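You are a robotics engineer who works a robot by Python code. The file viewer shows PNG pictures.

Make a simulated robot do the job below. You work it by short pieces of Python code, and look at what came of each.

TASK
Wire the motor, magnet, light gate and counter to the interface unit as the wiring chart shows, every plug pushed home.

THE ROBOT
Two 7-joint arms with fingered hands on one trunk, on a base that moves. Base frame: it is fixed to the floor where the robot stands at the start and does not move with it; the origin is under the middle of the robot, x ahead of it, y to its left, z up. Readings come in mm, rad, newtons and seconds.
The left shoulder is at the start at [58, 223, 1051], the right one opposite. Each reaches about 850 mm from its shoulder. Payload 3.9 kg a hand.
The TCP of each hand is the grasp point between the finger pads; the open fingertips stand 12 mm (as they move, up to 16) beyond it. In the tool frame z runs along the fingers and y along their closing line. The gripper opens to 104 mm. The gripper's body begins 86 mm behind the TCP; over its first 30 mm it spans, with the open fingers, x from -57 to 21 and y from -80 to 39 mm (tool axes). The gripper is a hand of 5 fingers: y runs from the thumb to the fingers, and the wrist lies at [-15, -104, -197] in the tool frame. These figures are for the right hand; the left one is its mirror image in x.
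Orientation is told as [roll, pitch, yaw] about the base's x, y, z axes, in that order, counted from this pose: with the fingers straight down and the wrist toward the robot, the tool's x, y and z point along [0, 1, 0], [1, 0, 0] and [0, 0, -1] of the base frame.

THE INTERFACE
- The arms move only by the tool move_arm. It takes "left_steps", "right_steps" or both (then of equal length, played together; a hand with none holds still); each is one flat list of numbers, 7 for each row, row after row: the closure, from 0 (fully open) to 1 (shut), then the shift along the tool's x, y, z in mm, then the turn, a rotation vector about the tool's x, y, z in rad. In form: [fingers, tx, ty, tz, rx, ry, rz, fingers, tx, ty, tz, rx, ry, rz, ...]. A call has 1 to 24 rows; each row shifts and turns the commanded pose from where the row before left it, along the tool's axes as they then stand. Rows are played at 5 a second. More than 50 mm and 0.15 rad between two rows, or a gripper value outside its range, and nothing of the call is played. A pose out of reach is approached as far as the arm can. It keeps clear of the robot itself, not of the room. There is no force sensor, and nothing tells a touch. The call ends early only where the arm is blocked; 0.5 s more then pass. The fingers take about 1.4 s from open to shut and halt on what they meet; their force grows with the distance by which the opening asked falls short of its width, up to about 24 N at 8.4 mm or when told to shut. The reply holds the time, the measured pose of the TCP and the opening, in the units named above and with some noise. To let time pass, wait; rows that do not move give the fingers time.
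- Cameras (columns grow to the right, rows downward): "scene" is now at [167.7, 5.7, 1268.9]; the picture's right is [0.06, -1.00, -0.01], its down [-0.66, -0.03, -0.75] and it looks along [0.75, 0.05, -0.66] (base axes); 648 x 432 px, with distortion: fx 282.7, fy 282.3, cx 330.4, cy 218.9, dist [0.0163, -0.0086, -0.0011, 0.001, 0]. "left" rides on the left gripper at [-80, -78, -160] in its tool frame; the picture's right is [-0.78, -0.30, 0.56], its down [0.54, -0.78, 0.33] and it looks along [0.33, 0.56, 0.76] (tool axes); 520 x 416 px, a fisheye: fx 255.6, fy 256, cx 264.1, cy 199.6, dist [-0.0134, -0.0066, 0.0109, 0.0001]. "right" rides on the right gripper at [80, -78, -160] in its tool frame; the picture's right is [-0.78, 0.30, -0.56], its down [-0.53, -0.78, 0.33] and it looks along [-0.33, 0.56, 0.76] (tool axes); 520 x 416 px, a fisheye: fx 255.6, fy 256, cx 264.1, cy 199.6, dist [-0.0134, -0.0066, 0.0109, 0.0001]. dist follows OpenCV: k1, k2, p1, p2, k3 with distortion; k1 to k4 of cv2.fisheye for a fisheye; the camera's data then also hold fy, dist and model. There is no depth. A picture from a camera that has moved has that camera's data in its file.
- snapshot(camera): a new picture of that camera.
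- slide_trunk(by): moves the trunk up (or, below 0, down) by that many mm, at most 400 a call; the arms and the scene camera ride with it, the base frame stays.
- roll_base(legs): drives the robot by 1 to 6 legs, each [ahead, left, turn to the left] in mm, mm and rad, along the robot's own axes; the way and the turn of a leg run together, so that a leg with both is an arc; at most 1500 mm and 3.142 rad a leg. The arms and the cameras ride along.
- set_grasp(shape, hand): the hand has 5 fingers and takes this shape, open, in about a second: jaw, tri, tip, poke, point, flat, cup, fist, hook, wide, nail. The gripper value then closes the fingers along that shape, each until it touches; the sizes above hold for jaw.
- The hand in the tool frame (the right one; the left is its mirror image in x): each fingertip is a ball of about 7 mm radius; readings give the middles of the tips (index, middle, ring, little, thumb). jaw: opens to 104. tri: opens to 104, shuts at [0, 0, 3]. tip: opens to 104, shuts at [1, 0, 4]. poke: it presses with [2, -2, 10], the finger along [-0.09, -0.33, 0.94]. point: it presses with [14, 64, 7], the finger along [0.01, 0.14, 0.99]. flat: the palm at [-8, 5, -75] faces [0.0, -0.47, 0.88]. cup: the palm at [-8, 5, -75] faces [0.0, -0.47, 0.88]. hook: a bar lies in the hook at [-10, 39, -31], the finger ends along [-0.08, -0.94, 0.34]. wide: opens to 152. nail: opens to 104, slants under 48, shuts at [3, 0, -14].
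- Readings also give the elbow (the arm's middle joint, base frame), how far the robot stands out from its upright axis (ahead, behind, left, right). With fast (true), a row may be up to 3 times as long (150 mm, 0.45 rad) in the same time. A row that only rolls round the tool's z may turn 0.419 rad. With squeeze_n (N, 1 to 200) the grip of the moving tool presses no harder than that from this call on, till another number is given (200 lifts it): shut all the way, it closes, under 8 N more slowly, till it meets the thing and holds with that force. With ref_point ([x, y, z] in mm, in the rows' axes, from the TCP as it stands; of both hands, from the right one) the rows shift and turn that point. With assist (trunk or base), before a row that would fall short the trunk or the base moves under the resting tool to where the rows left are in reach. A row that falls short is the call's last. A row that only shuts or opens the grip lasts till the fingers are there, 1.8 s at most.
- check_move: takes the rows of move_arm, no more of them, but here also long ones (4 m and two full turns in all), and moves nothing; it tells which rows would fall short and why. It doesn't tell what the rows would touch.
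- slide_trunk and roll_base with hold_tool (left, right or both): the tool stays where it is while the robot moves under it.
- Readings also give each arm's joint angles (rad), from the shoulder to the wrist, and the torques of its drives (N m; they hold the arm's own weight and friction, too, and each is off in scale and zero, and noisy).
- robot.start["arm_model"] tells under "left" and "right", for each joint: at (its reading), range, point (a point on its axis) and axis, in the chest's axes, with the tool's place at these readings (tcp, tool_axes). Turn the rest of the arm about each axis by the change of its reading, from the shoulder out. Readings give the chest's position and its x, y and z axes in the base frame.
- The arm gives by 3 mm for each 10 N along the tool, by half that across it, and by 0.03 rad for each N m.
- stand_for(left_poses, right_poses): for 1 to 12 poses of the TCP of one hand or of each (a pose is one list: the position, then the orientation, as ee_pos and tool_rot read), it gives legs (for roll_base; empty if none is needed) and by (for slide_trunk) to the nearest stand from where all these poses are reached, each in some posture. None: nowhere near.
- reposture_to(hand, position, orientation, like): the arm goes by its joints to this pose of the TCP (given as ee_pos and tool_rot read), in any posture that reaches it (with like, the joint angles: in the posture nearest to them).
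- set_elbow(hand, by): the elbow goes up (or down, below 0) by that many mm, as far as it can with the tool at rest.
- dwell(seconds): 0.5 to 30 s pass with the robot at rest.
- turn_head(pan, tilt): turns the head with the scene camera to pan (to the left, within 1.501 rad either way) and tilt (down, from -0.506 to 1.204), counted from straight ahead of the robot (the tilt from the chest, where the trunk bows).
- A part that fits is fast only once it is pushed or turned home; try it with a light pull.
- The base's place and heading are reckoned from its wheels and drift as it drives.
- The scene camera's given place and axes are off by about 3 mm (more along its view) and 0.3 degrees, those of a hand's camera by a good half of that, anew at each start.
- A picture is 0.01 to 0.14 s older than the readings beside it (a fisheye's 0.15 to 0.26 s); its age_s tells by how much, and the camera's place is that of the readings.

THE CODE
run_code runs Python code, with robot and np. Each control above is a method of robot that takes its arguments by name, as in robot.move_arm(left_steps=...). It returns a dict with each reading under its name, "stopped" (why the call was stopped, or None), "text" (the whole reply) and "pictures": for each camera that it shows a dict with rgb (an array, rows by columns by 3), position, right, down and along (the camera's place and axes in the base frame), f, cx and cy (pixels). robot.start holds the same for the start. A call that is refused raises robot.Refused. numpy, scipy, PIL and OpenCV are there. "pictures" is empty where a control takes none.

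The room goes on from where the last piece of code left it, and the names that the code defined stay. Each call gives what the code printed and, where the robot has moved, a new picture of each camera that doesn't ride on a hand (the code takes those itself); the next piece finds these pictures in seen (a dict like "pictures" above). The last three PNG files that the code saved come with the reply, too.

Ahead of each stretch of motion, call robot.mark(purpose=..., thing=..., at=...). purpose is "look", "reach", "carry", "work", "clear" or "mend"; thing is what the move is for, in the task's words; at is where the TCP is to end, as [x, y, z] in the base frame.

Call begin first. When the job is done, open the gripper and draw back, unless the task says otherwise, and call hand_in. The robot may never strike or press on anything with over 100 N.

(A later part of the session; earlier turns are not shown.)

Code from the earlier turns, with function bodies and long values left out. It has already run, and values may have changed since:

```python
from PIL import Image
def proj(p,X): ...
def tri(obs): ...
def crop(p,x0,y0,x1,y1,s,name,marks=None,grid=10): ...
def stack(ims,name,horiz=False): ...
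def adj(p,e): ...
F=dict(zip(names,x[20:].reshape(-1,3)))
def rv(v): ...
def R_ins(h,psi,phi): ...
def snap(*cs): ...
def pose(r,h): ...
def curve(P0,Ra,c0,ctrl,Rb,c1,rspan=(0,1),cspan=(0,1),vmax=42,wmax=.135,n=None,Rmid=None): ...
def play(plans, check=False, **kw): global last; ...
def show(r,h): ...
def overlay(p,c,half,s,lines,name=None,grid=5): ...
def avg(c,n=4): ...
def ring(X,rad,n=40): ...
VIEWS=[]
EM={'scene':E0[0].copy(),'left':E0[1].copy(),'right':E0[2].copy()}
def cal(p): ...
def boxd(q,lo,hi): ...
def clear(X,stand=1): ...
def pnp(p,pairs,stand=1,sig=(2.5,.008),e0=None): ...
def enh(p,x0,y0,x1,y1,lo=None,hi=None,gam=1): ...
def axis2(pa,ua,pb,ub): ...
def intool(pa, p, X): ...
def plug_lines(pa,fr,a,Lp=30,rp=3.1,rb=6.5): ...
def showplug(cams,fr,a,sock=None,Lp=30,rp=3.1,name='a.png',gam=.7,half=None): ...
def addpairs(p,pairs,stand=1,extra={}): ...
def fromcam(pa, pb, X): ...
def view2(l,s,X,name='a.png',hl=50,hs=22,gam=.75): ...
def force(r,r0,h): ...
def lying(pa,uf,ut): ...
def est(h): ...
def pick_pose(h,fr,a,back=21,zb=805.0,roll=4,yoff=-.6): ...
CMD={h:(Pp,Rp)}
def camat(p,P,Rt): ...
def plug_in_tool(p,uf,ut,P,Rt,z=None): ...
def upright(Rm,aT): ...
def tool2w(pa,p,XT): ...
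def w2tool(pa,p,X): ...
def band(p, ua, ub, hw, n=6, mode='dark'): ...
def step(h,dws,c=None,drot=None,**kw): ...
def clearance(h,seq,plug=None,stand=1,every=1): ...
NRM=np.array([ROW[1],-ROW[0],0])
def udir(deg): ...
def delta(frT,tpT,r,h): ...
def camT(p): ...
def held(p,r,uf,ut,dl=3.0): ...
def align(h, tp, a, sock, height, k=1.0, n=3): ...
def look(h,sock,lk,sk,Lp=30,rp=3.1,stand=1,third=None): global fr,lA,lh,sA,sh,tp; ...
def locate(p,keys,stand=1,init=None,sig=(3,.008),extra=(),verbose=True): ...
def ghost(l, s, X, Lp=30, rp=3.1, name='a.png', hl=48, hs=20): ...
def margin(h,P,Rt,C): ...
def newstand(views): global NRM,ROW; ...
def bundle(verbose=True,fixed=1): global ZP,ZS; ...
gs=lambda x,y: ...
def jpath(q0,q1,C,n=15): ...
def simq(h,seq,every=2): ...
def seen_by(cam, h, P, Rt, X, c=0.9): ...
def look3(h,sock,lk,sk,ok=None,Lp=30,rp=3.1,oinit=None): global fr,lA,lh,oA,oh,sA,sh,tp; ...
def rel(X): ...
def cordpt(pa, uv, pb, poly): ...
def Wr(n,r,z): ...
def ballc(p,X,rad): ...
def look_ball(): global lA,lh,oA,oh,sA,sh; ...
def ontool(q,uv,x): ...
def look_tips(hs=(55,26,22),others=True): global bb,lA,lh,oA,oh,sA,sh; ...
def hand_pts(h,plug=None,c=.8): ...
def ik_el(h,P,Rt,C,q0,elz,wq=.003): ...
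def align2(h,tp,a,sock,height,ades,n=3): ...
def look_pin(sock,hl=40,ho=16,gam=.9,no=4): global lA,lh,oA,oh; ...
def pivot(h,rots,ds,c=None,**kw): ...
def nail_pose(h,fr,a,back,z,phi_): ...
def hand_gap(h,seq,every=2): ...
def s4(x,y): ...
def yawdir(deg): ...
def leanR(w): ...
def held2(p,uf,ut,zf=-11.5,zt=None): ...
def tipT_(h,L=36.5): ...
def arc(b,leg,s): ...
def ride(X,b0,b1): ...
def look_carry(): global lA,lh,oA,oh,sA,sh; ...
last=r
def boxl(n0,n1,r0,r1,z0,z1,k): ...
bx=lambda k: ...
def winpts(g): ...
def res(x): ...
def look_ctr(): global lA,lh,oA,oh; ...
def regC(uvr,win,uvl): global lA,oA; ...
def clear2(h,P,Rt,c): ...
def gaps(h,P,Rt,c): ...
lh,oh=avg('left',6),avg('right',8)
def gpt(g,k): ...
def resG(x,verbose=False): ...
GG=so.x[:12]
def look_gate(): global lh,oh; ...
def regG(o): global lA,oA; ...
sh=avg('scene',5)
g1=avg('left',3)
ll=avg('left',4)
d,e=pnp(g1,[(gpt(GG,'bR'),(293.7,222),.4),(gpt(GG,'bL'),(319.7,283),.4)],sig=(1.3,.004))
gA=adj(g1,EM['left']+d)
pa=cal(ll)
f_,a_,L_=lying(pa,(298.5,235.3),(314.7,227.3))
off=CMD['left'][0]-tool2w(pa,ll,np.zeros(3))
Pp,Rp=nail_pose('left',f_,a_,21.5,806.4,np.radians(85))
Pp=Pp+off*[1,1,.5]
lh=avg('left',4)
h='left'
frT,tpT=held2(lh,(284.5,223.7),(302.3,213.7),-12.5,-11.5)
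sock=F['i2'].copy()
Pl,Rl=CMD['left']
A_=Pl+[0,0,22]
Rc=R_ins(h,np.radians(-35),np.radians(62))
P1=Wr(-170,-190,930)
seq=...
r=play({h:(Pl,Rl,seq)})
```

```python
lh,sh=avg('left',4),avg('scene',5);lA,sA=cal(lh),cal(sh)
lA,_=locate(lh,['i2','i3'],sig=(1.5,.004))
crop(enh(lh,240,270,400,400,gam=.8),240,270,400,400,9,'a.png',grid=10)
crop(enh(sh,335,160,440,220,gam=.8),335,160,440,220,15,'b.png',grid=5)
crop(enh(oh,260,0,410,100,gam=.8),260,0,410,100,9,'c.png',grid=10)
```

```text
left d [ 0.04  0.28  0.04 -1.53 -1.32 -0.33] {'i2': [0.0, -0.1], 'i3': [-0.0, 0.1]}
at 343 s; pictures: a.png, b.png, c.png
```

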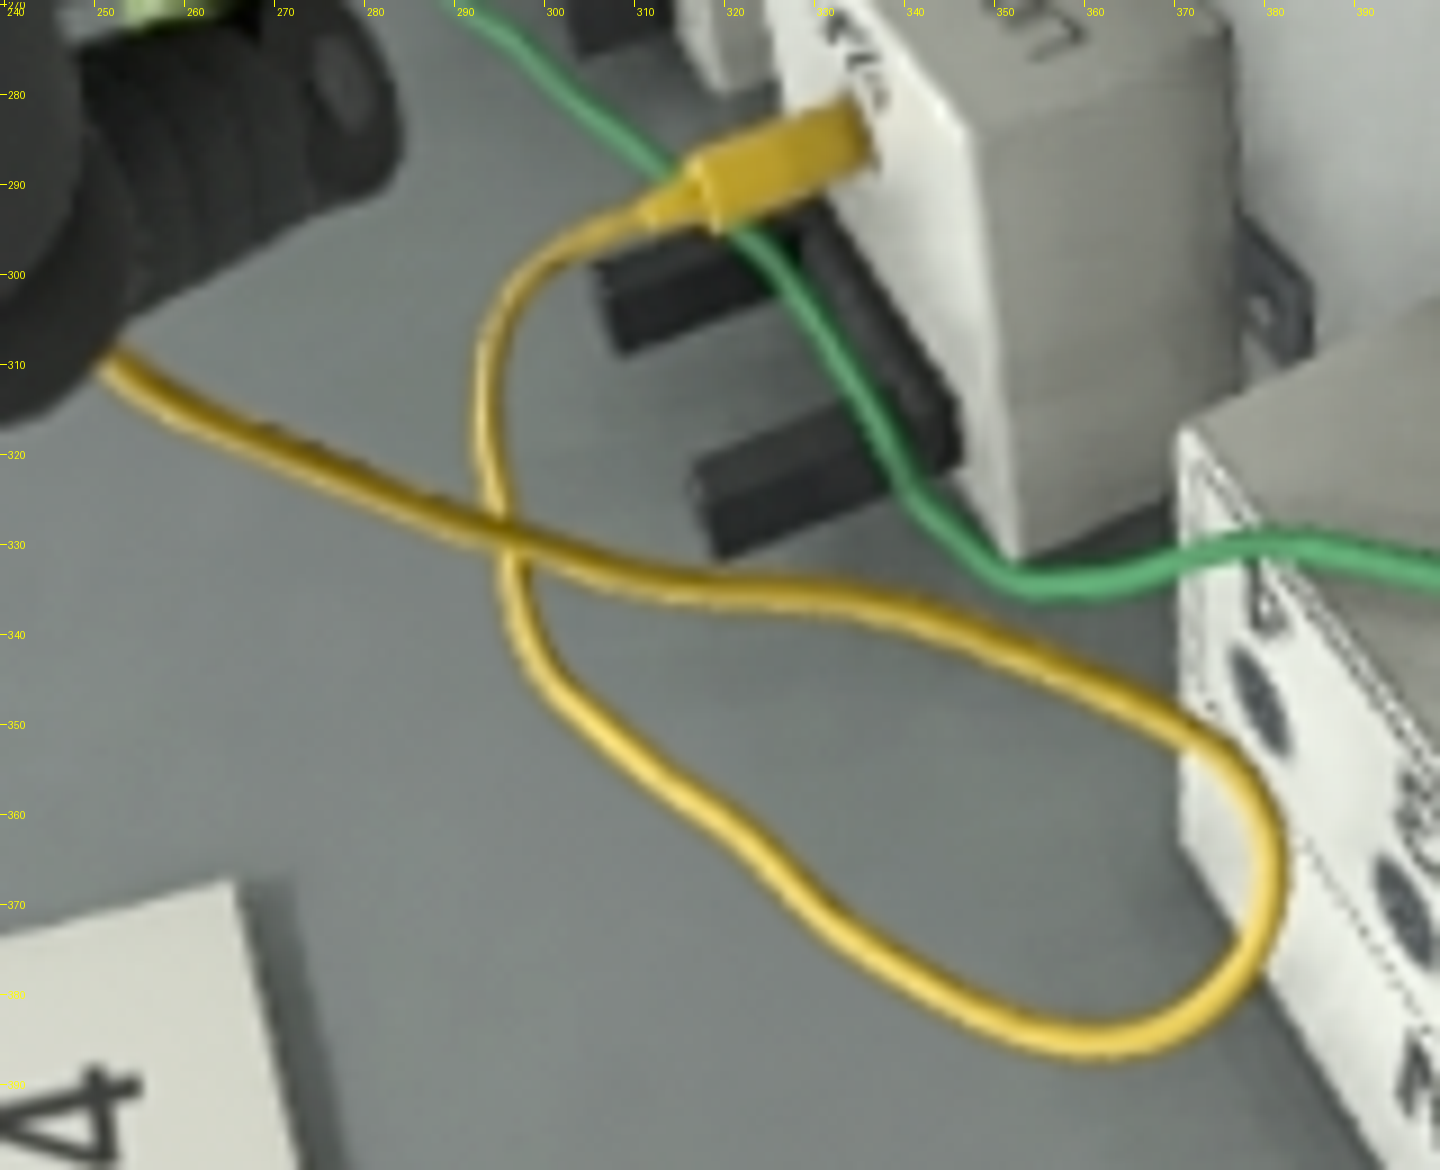

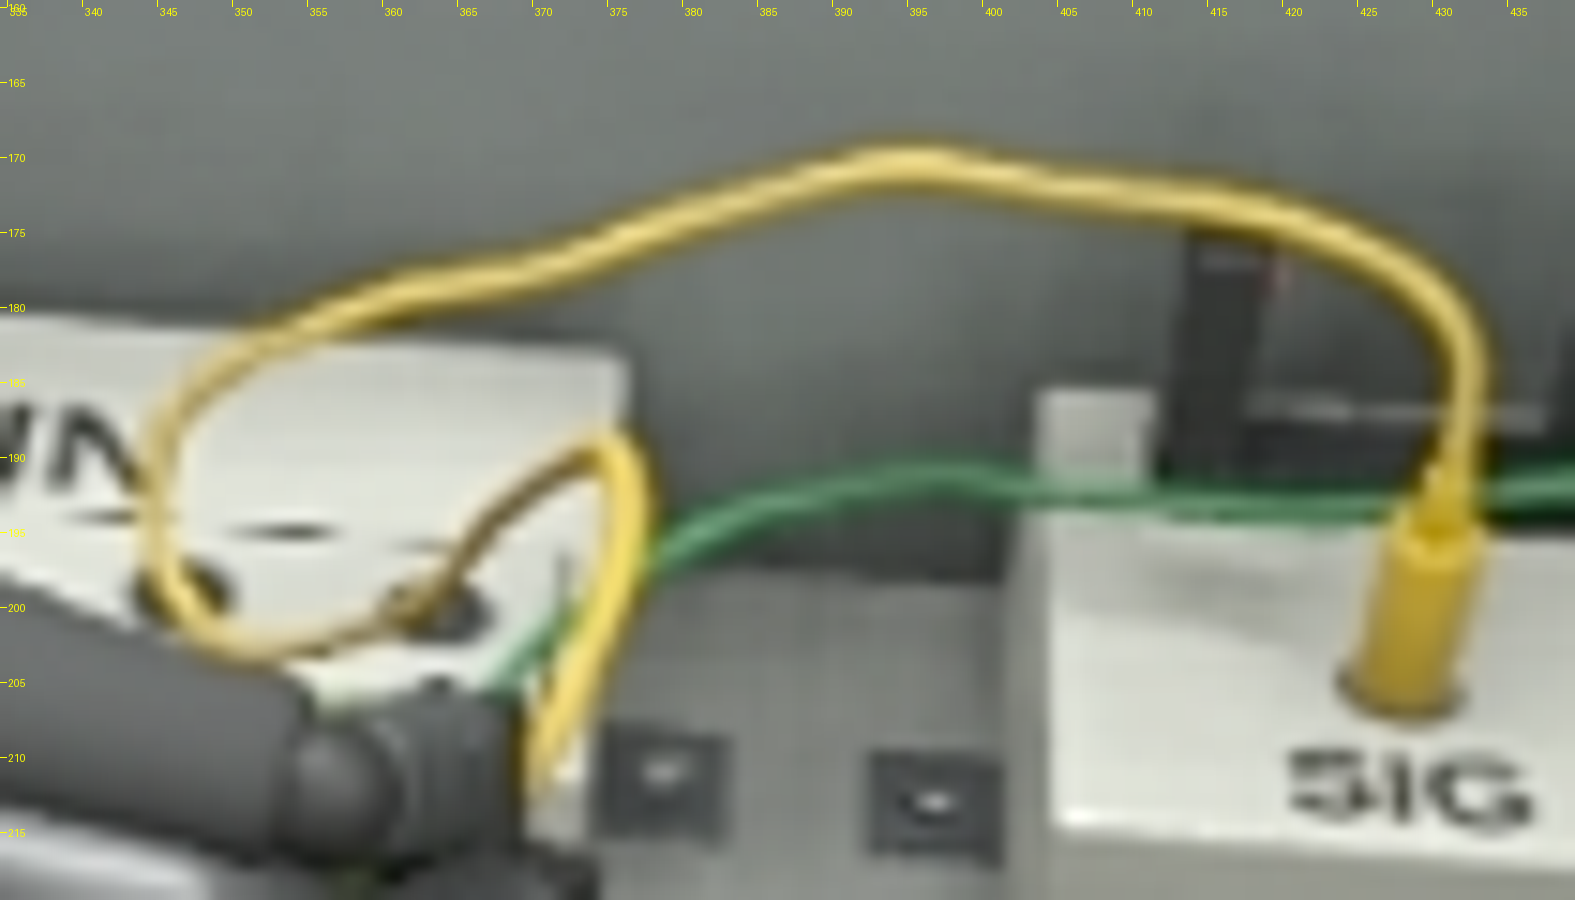

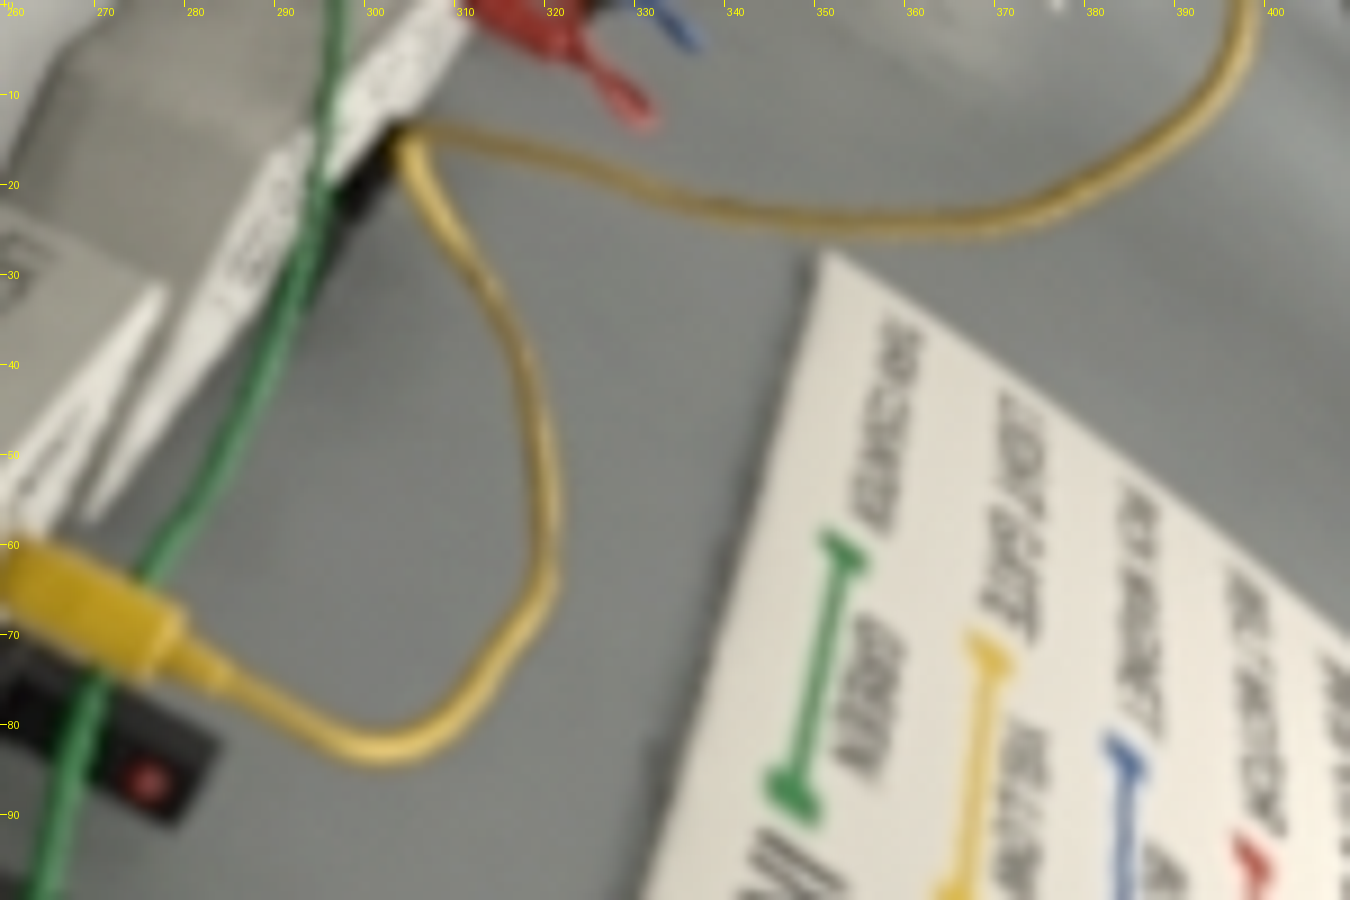

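```python
s1=[(431,190),(432.3,184),(429,178),(421,174),(408,172),(395,170.3),(383,173.5),(370,177.5),(358,180),(348,185),(345,191),(345.7,198),(349,202.5)]
s2=[(345,191),(345.7,198),(349,202.5),(355,202.5),(362,200.3),(366,195),(371,190.7),(375,189),(376.5,193),(375,201),(370.5,212)]
pts=[]
for uv in [(310,293.5),(299,299),(293.7,310),(294,325),(298,342),(308,353),(320,361.5),(332,373),(347,382),(362,385.3),(374,381)]:
    X,d=cordpt(lA,uv,sA,s1);pts.append(X);print(uv,rel(X).round(0),round(d,1))
for uv in [(380,370),(379,357),(368,348),(350,341),(335,337),(312,334),(290,327.5),(270,319.5),(252,309.5)]:
    X,d=cordpt(lA,uv,sA,s2);pts.append(X);print(uv,rel(X).round(0),round(d,1))
print(np.sum(np.linalg.norm(np.diff(pts,axis=0),axis=1)))
print(rel(tool2w(lA,lh,frT)),rel(tool2w(lA,lh,frT-(tpT-frT)/14*42)))
```

```text
(310, 293.5) [  -1. -312.  889.] 0.8
(299, 299) [   0. -309.  907.] 0.1
(293.7, 310) [   4. -294.  920.] 0.1
(294, 325) [   4. -265.  928.] 0.1
(298, 342) [   4. -233.  931.] 0.0
(308, 353) [  -4. -204.  924.] 0.1
(320, 361.5) [ -72. -141.  921.] 0.0
(332, 373) [ -50. -138.  913.] 0.0
(347, 382) [ -10. -144.  899.] 0.0
(362, 385.3) [  15. -144.  883.] 0.0
(374, 381) [  -8. -132.  874.] 0.0
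(380, 370) [ -20. -135.  867.] 0.1
(379, 357) [  61. -194.  835.] 0.0
(368, 348) [ -30. -160.  868.] 0.0
(350, 341) [ -43. -170.  883.] 0.0
(335, 337) [ -64. -167.  899.] 0.0
(312, 334) [ -64. -181.  917.] 0.0
(290, 327.5) [ -78. -187.  934.] 0.0
(270, 319.5) [ -95. -188.  949.] 0.0
(252, 309.5) [-118. -183.  959.] 0.0
714.2134545246005
[-186.74 -176.31  915.27] [-173.37 -187.62  954.02]
at 343 s; pictures: none, as the robot has not moved
```

```python
Pl,Rl=CMD['left'];Rc=R_ins('left',np.radians(5),np.radians(76));P1=sock+[0,0,14]-12*NRM-Rc@tpT
seqL=curve(Pl,Rl,1,[Wr(-150,-90,935),P1+[-55,5,20],P1],Rc,1,rspan=(0,.85),vmax=24,wmax=.1)
Pr,Rr=CMD['right'];Rq=R_ins('right',np.radians(0),np.radians(78));Pq=Wr(-65,-280,950)
seqR=curve(Pr,Rr,.74,[Wr(-75,-520,960),Wr(-75,-380,965),Pq],Rq,.74,n=len(seqL))
print(len(seqL),play({'left':(Pl,Rl,seqL),'right':(Pr,Rr,seqR)},check=True)[:200]);simq('left',seqL,4);simq('right',seqR,4);clearance('left',seqL,tpT,every=4);clearance('right',seqR,None,every=3)
print([round(min(np.linalg.norm(a[0]+a[1]@np.array(x,float)-b[0]-b[1]@np.array(y,float))-r1-r2 for n,x,r1 in hand_pts('left',None,1) for m,y,r2 in hand_pts('right',None,.74))) for a,b in zip(seqL,seqR)])
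Pe=sock-Rc@frT;clearance('left',[(Pe,Rc,1)]);cR=camat(oh,Pq,Rq);print(rel(cR['position']),proj(cR,sock),seen_by(cR['position'],'left',Pe+[0,0,17],Rc,sock+[0,0,17]))
```

```text
12 every row is in reach
left fingertips at the last pose, as now bent (base frame): [[804.0, -68.0, 897.0], [762.0, -59.0, 918.0], [760.0, -56.0, 936.0], [758.0, -56.0, 949.0], [800.0, -43.0, 897.0]]
ri
0 [ 2.27  0.87 -2.31  2.07  0.31  0.23  0.06] 0.0 [ 406.  258. 1156.]
4 [ 2.11  1.06 -2.16  2.09  0.27  0.   -0.02] 0.0 [ 373.  295. 1107.]
8 [ 1.64  0.98 -1.71  1.95 -0.01 -0.34  0.1 ] 0.0 [ 404.  279. 1032.]
11 [ 1.56  0.88 -1.65  1.8  -0.08 -0.35  0.14] 0.0 [ 427.  257. 1015.]
0 [ 1.61  1.29 -1.61  1.82 -0.6   0.03  0.64] 0.0 [ 322. -739. 1038.]
4 [ 2.06  1.12 -2.1   2.04 -0.33 -0.29  0.53] 0.0 [ 365. -717. 1093.]
8 [ 2.04  0.82 -2.09  2.08 -0.21 -0.57  0.53] 0.0 [ 440. -657. 1115.]
11 [ 2.01  0.66 -2.07  2.03 -0.17 -0.67  0.54] 0.0 [ 474. -615. 1117.]
0 [ 647. -150.  930.] 1.0 [(98.0, 'pin', 'table'), (116.5, 'cam', 'table'), (123.8, 'ipT', 'table')]
4 [694. -80. 926.] 1.0 [(91.0, 'pin', 'table'), (94.0, 'cam', 'table'), (106.4, 'ipT', 'iface')]
8 [776. -55. 908.] 1.0 [(29.7, 'pin', 'iface'), (45.3, 'cam', 'table'), (53.0, 'ipT', 'iface')]
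11 [818. -56. 895.] 1.0 [(10.6, 'pin', 'iface'), (28.2, 'cam', 'table'), (33.5, 'ipT', 'fins')]
0 [ 785. -511.  936.] 0.74 [(70.5, 'dipI', 'plugcounter'), (72.6, 'cam', 'table'), (77.2, 'tipI', 'plugcounter')]
3 [ 763. -435.  954.] 0.74 [(87.0, 'tipI', 'plugcounter'), (87.3, 'cam', 'table'), (91.7, 'tipT', 'plugcounter')]
6 [ 755. -354.  958.] 0.74 [(91.4, 'cam', 'table'), (98.4, 'ipT', 'plugcounter'), (99.2, 'dipI', 'pluggate')]
9 [ 754. -271.  953.] 0.74 [(85.4, 'cam', 'table'), (88.4, 'tipI', 'pluggate'), (89.3, 'tipT', 'pluggate')]
11 [ 755. -244.  950.] 0.74 [(81.2, 'cam', 'table'), (83.6, 'ipT', 'pluggate'), (85.0, 'tipT', 'pluggate')]
[304, 293, 277, 259, 238, 214, 188, 162, 138, 119, 103, 97]
0 [827. -55. 867.] 1 [(0.2, 'cam', 'table'), (10.5, 'ipT', 'iface'), (12.3, 'tipT', 'iface')]
[-242.6  -351.34  906.46] [[220.3   98.63]] (10.7, 'ppI')
at 343 s; pictures: scene
```

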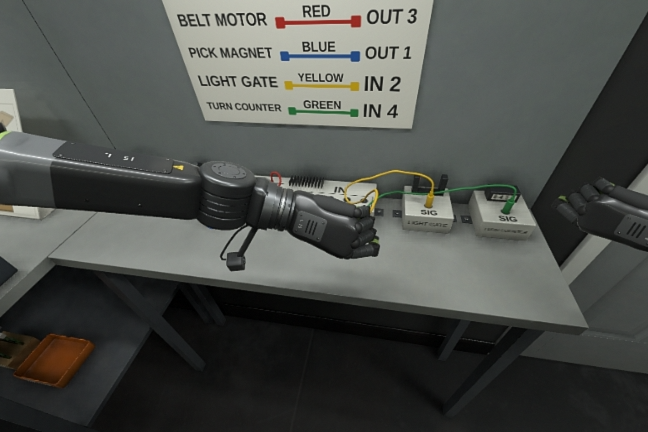

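```python
Rc=R_ins('left',np.radians(5),np.radians(75));P1=sock+[0,0,14]-10*NRM-Rc@tpT
seqL=curve(Pl,Rl,1,[Wr(-150,-90,935),P1+[-55,5,20],P1],Rc,1,rspan=(0,.85),vmax=18,wmax=.08)
seqR=curve(Pr,Rr,.74,[Wr(-75,-520,960),Wr(-75,-380,965),Pq],Rq,.74,n=len(seqL))
r=play({'left':(Pl,Rl,seqL),'right':(Pr,Rr,seqR)});CMD['left']=seqL[-1][:2];CMD['right']=seqR[-1][:2];show(r,'left');r_free=last
look_pin(sock,hl=50,ho=32,no=6)
sh=avg('scene',3);crop(sh,240,120,480,260,7,'b.png')
stack([Image.fromarray(lh['rgb']).resize((936,749),Image.LANCZOS),Image.fromarray(oh['rgb']).resize((936,749),Image.LANCZOS)],'c.png',True)
```

```text
t 346.8 left pos [821.1, -55.2, 896.2] rot [1.309, 0.002, -1.483] w 8.4 tips [-3.6, 11.1, -13.9] [-3.2, -13.5, -14.8] 
 q [1.58, 0.883, -1.656, 1.796, -0.016, -0.342, 0.098] tau [12.74, 0.91, 4.88, 0.28, -0.36, -0.15, -0.12] el [430.6, 260.6, 1019.1] chest [173.7, -207.3, 1061.0]
at 347 s; pictures: scene, a.png, b.png, c.png
```

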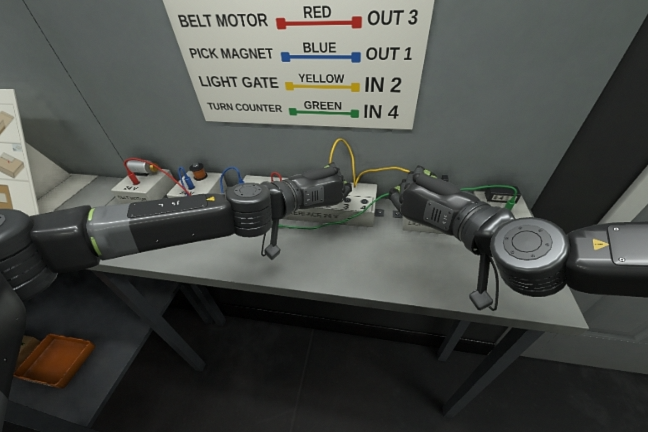

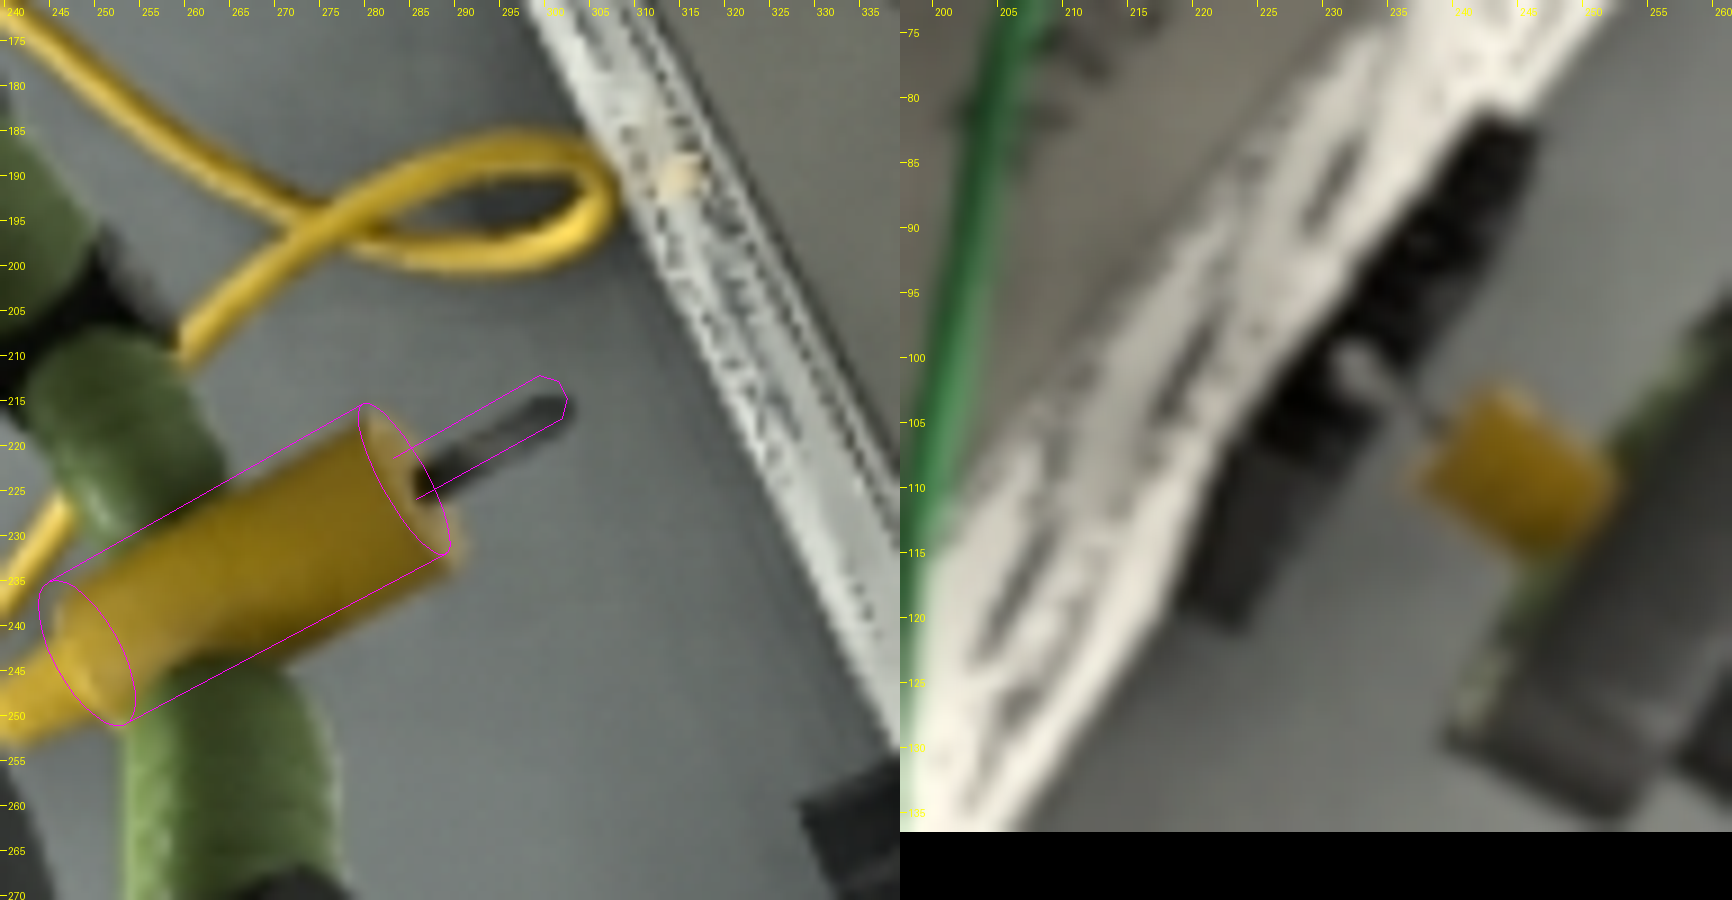

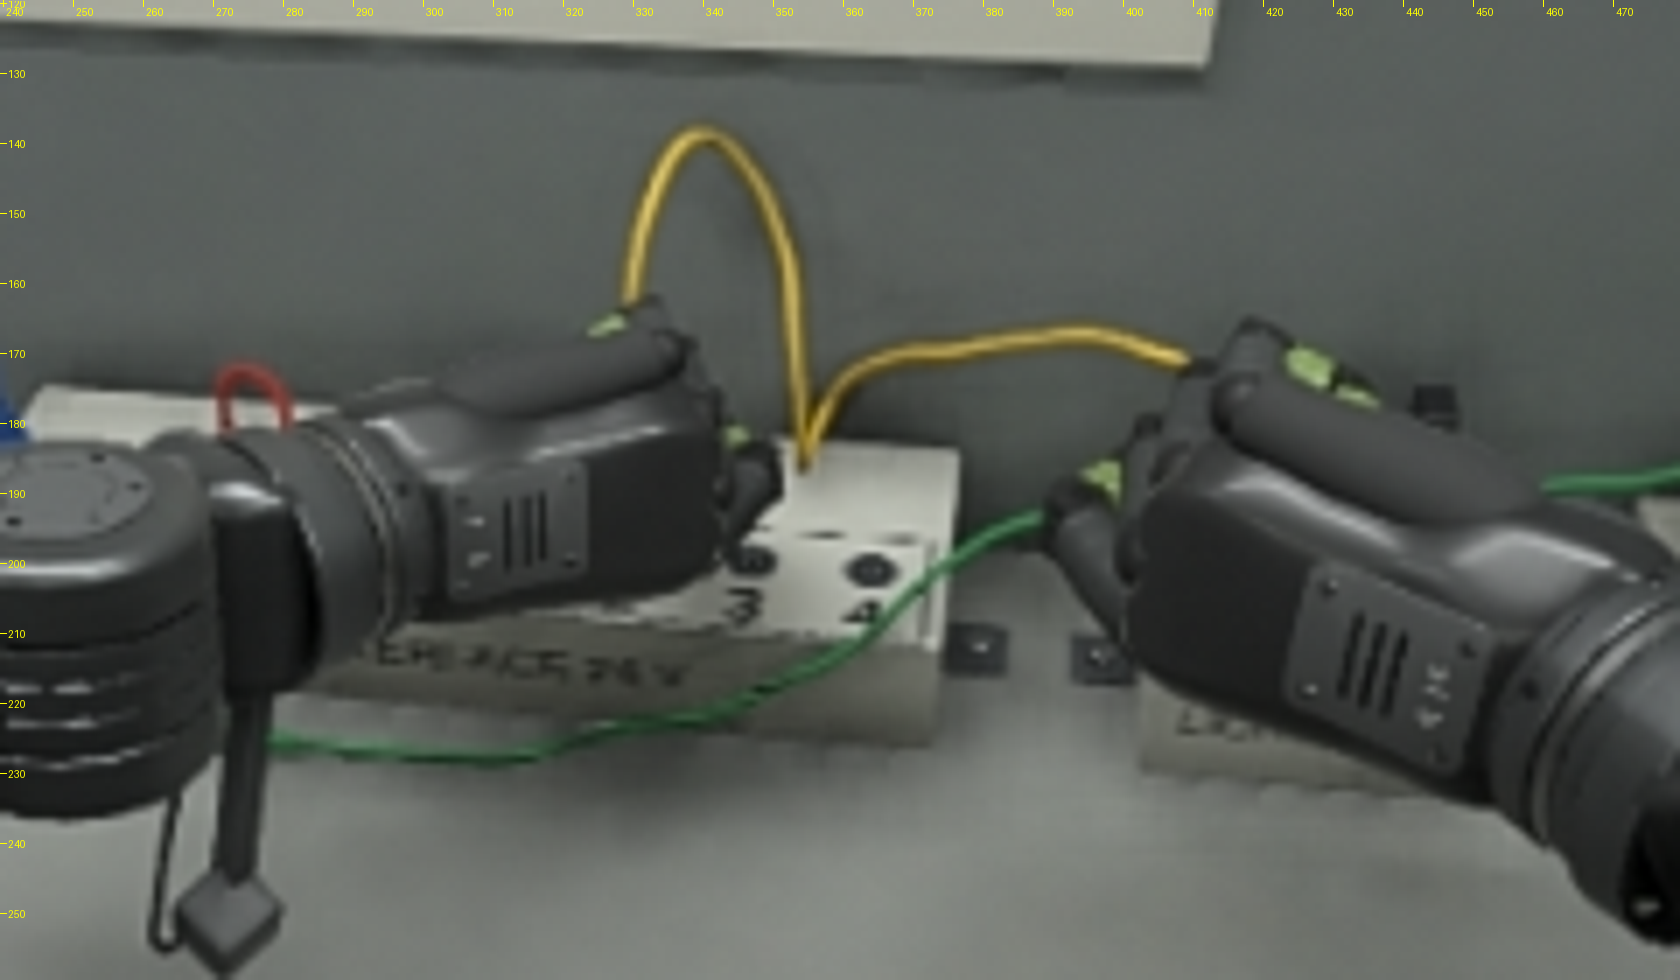

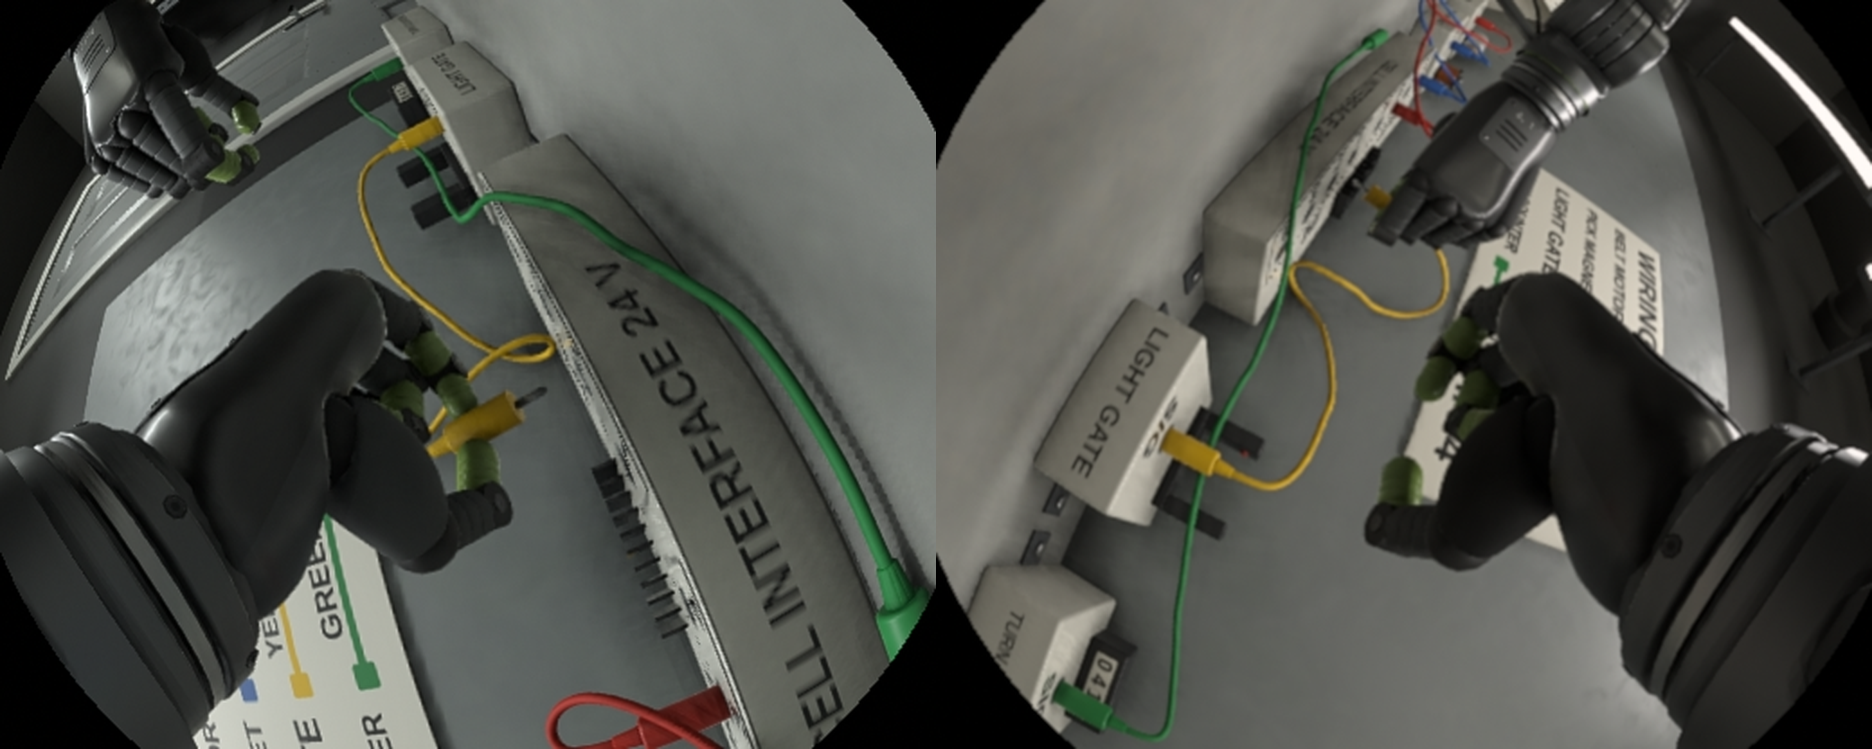

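```python
lh,oh=avg('left',6),avg('right',8)
vL=[v for v in VIEWS if v['p']['cam']=='left' and v['stand']==1][0]['p']
lA=cal(lh)
a_=overlay(enh(lA,280,180,380,290,gam=.7),(330,240),55,8,[(ring(F[k],8.2),(0,255,0)) for k in ('i1','i2','i3')])
b_=crop(enh(vL,345,180,405,255,gam=.5),345,180,405,255,12,None,grid=5)
stack([a_,b_],'a.png',True)
crop(enh(oh,195,72,260,142,gam=.8),195,72,260,142,16,'b.png',grid=5)
a_=crop(enh(lh,345,370,420,416,gam=.7),345,370,420,416,12,None,grid=5,marks=proj(lA,F['o3']))
b_=crop(enh(lh,215,55,260,90,gam=.7),215,55,260,90,16,None,grid=5,marks=proj(lA,F['gate']))
stack([a_,b_],'c.png',True)
```

```text
at 347 s; pictures: a.png, b.png, c.png
```

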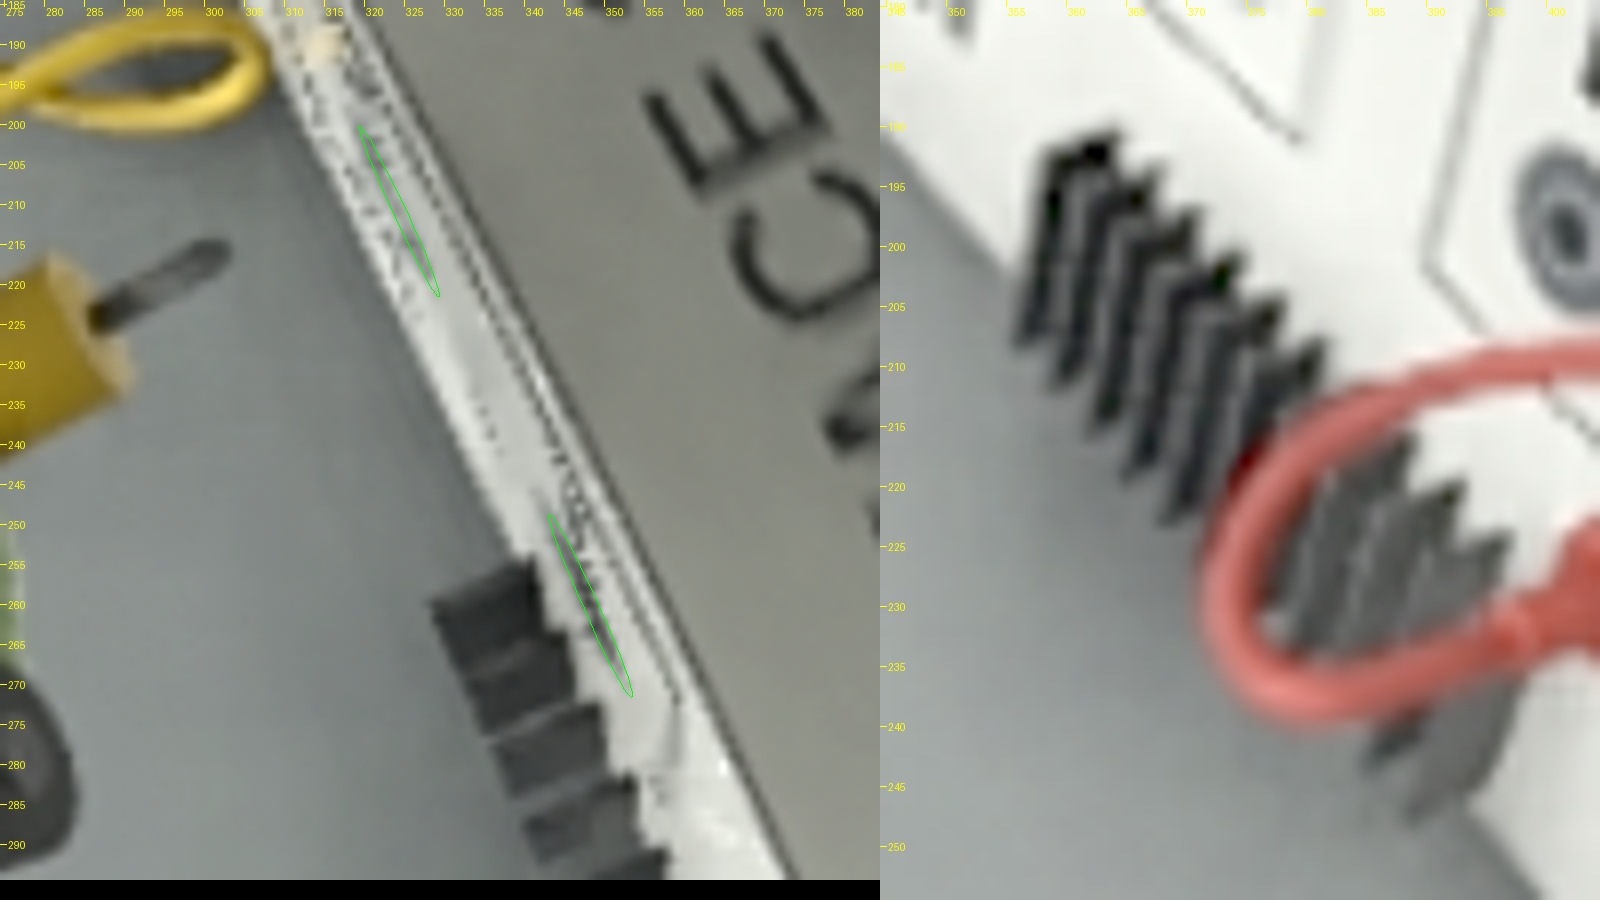

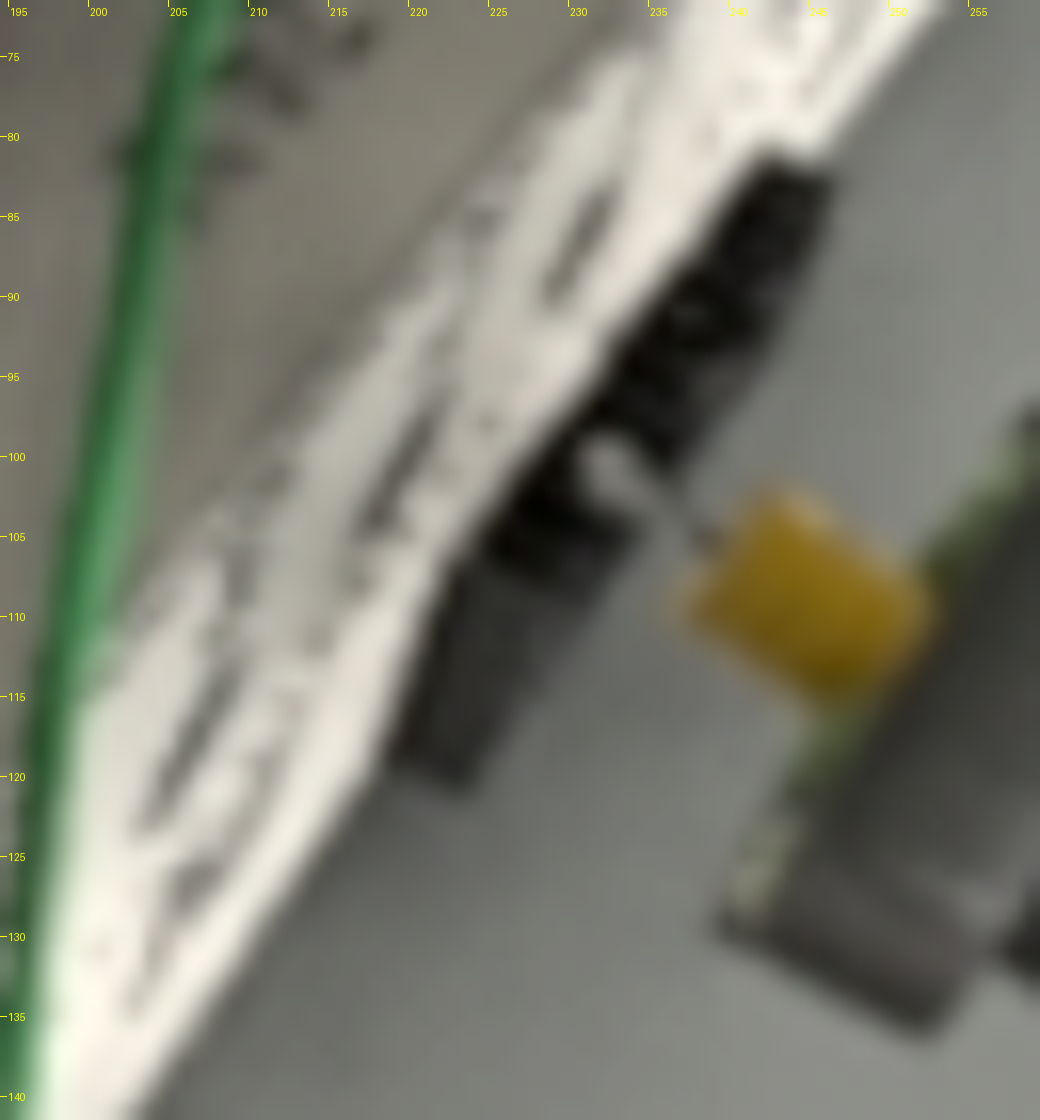

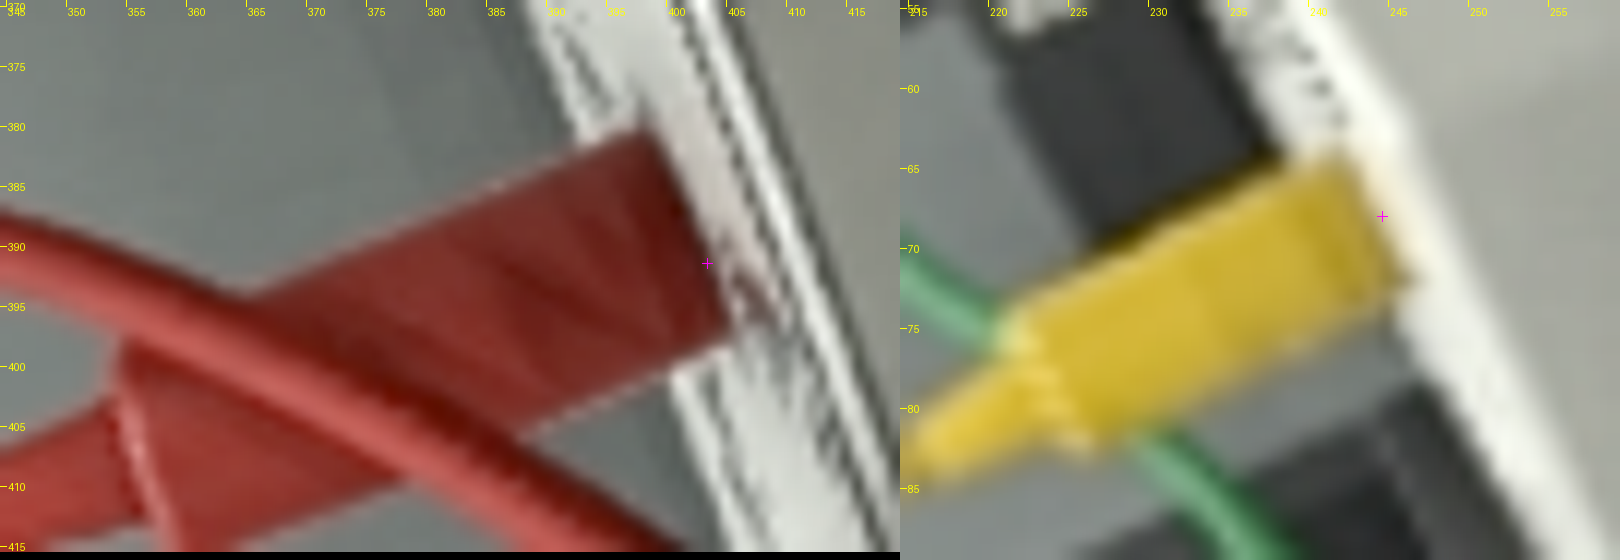

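```python
import inspect
dO,res=pnp(oh,[('i1',(230.7,86.7),.4),('i2',(219.5,101),.4),('i3',(206.7,117.7),.4)]);print(dO,res)
oA=adj(oh,EM['right']+dO)
lA=cal(lh)
print(proj(lA,[F['i1'],F['i2'],F['o3'],F['gate'],F['o4']]))
dL,res=pnp(lh,[('i1',(347.5,258.5),.7),('o3',(401.8,389),1.5),('gate',(244,68.3),1.5)]);print(dL,res)
lB=adj(lh,EM['left']+dL)
for q in (lA,lB):
    tp,r1=tri([(q,(303,215)),(oA,(231.3,99.5))]);fr,r2=tri([(q,(285.7,224.7)),(oA,(240,105.8))])
    a=(tp-fr)/np.linalg.norm(tp-fr)
    print('tip',tp-sock,r1,'front',fr-sock,r2,'a',a,np.linalg.norm(tp-fr))
    print('tool',w2tool(q,lh,tp),w2tool(q,lh,fr))
a_=overlay(enh(lB,240,170,360,290,gam=.7),(300,230),60,8,[(ring(F['i1'],8.2),(0,255,0)),(ring(F['i2'],8.2),(0,255,0))])
b_=overlay(enh(oA,195,70,265,140,gam=.7),(230,105),35,13,[(ring(F[k],8.2),(0,255,0)) for k in('i1','i2','i3')])
stack([a_,b_],'a.png',True)
```

```text
[ 0.09  0.62 -1.28  0.    0.    0.  ] [[ 0.24 -0.22]
 [-0.01 -0.09]
 [-0.18  0.34]]
[[348.37 260.3 ]
 [324.42 210.91]
 [403.43 391.46]
 [244.64  68.04]
 [382.86 338.87]]
[ 0.13  0.63 -1.4  -0.    0.    0.  ] [[-0.15  0.07]
 [ 0.64  0.13]
 [ 0.32 -0.39]]
tip [-11.3    0.42  14.61] [array([ 0.1, -0.1]), array([0., 0.])] front [-8.36  0.34 28.44] [array([-0.6,  0.3]), array([-0.3, -0.1])] a [-0.21  0.01 -0.98] 14.1419437310617
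tool [-38.68  -3.23 -13.52] [-24.56  -2.91 -14.26]
tip [-10.63   1.24  14.51] [array([ 0.1, -0.1]), array([0.1, 0. ])] front [-7.69  1.17 28.43] [array([-0.5,  0.3]), array([-0.3, -0.1])] a [-0.21  0.01 -0.98] 14.224854065333647
tool [-38.32  -2.48 -12.11] [-24.12  -2.17 -12.87]
at 347 s; pictures: a.png
```

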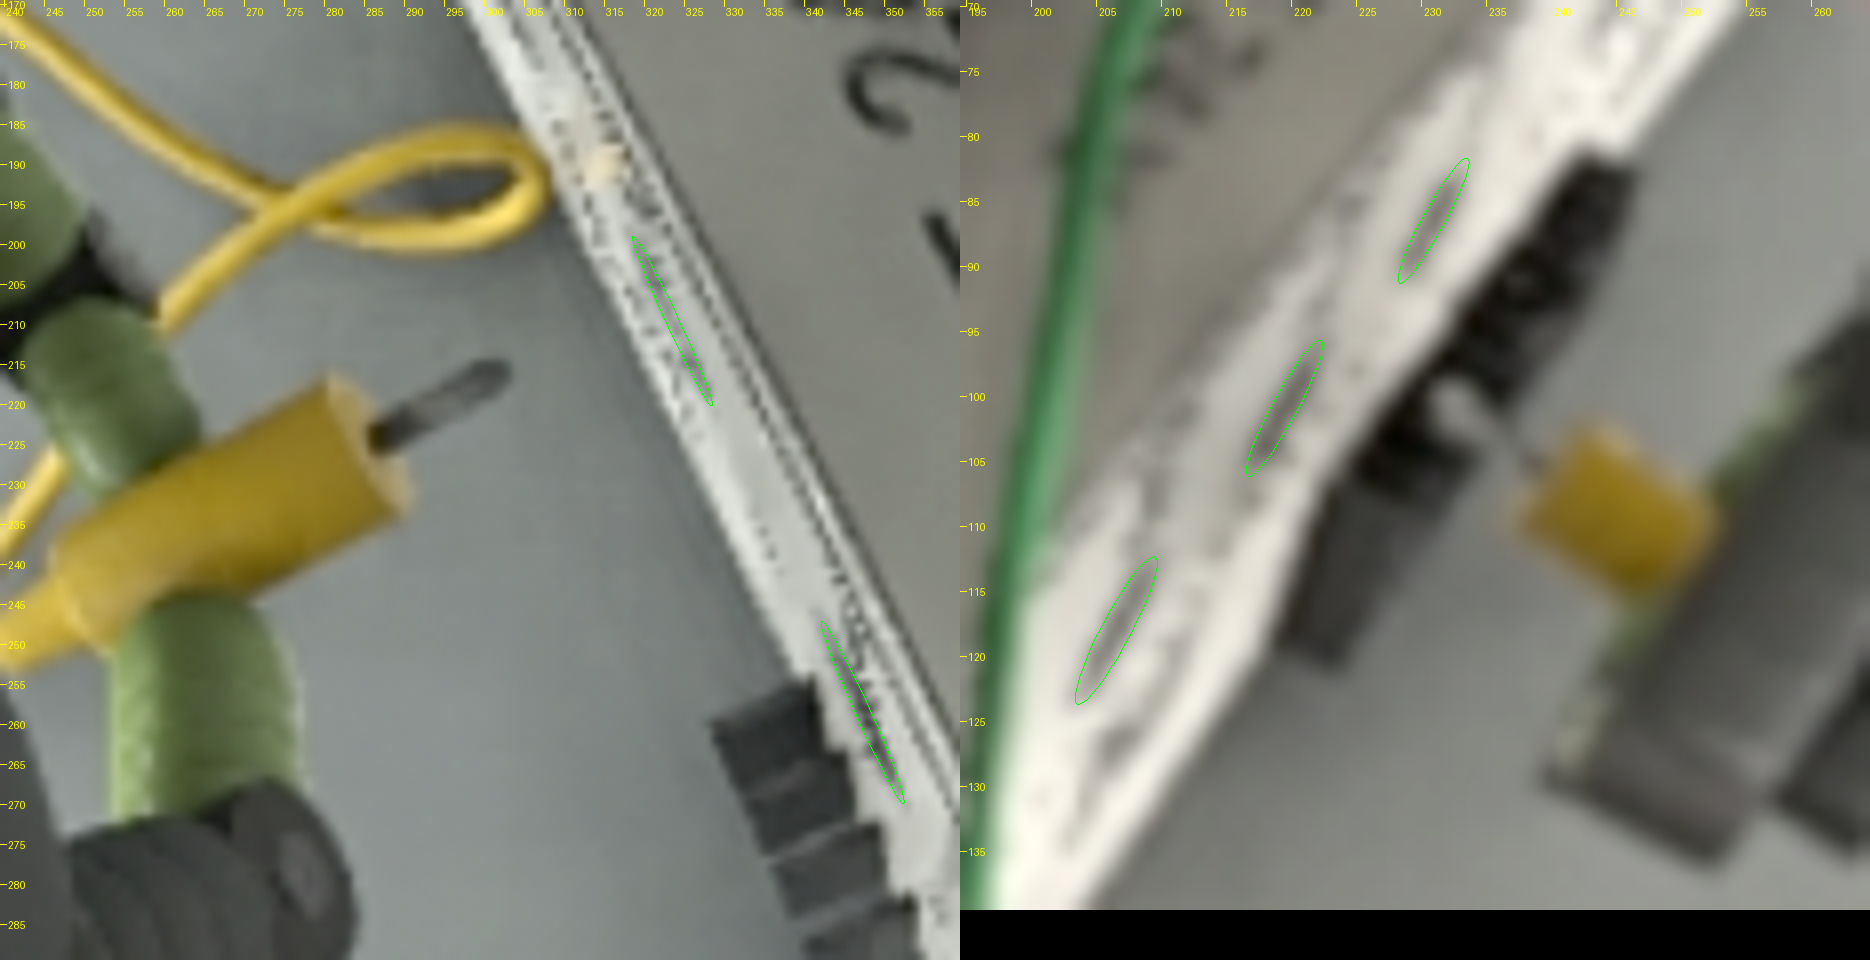

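```python
frT=np.array([-24.1,-2.2,-12.9]);tpT=np.array([-38.3,-2.5,-12.1])
tp=sock+[-10.7,1.1,14.5];a=np.array([-.21,.005,-.978])
P0,Ra=CMD[h]
for ax_ in (-.05,-.08,-.11):
    ades=np.array([ax_,0,-1]);ades/=np.linalg.norm(ades)
    w=np.cross(a,ades);Rn=rv(w)@Ra;tc=P0+Ra@tpT+sock+[0,0,3]-tp
    print(ax_,np.degrees(np.arccos(-Rn[2,2])))
    clearance(h,[(tc-Rn@tpT,Rn,1),(tc-Rn@tpT-[0,0,8],Rn,1)])
print(lB['position'])
```

```text
-0.05 84.16082939277038
0 [825. -57. 886.] 1 [(-8.2, 'cam', 'table'), (21.9, 'ipT', 'fins'), (26.1, 'tipT', 'fins')]
1 [825. -57. 878.] 1 [(-16.2, 'cam', 'table'), (18.8, 'ipT', 'iface'), (20.1, 'mcpT', 'iface')]
-0.08 82.47322487078439
0 [826. -57. 886.] 1 [(-3.2, 'cam', 'table'), (20.9, 'ipT', 'fins'), (25.2, 'tipT', 'fins')]
1 [826. -57. 878.] 1 [(-11.2, 'cam', 'table'), (18.8, 'ipT', 'iface'), (20.9, 'tipT', 'iface')]
-0.11 80.78707571253551
0 [827. -57. 885.] 1 [(1.8, 'cam', 'table'), (19.9, 'ipT', 'fins'), (24.3, 'tipT', 'fins')]
1 [827. -57. 877.] 1 [(-6.2, 'cam', 'table'), (18.5, 'ipT', 'fins'), (20.9, 'tipT', 'iface')]
[640.75   9.4  859.56]
at 347 s; pictures: none, as the robot has not moved
```

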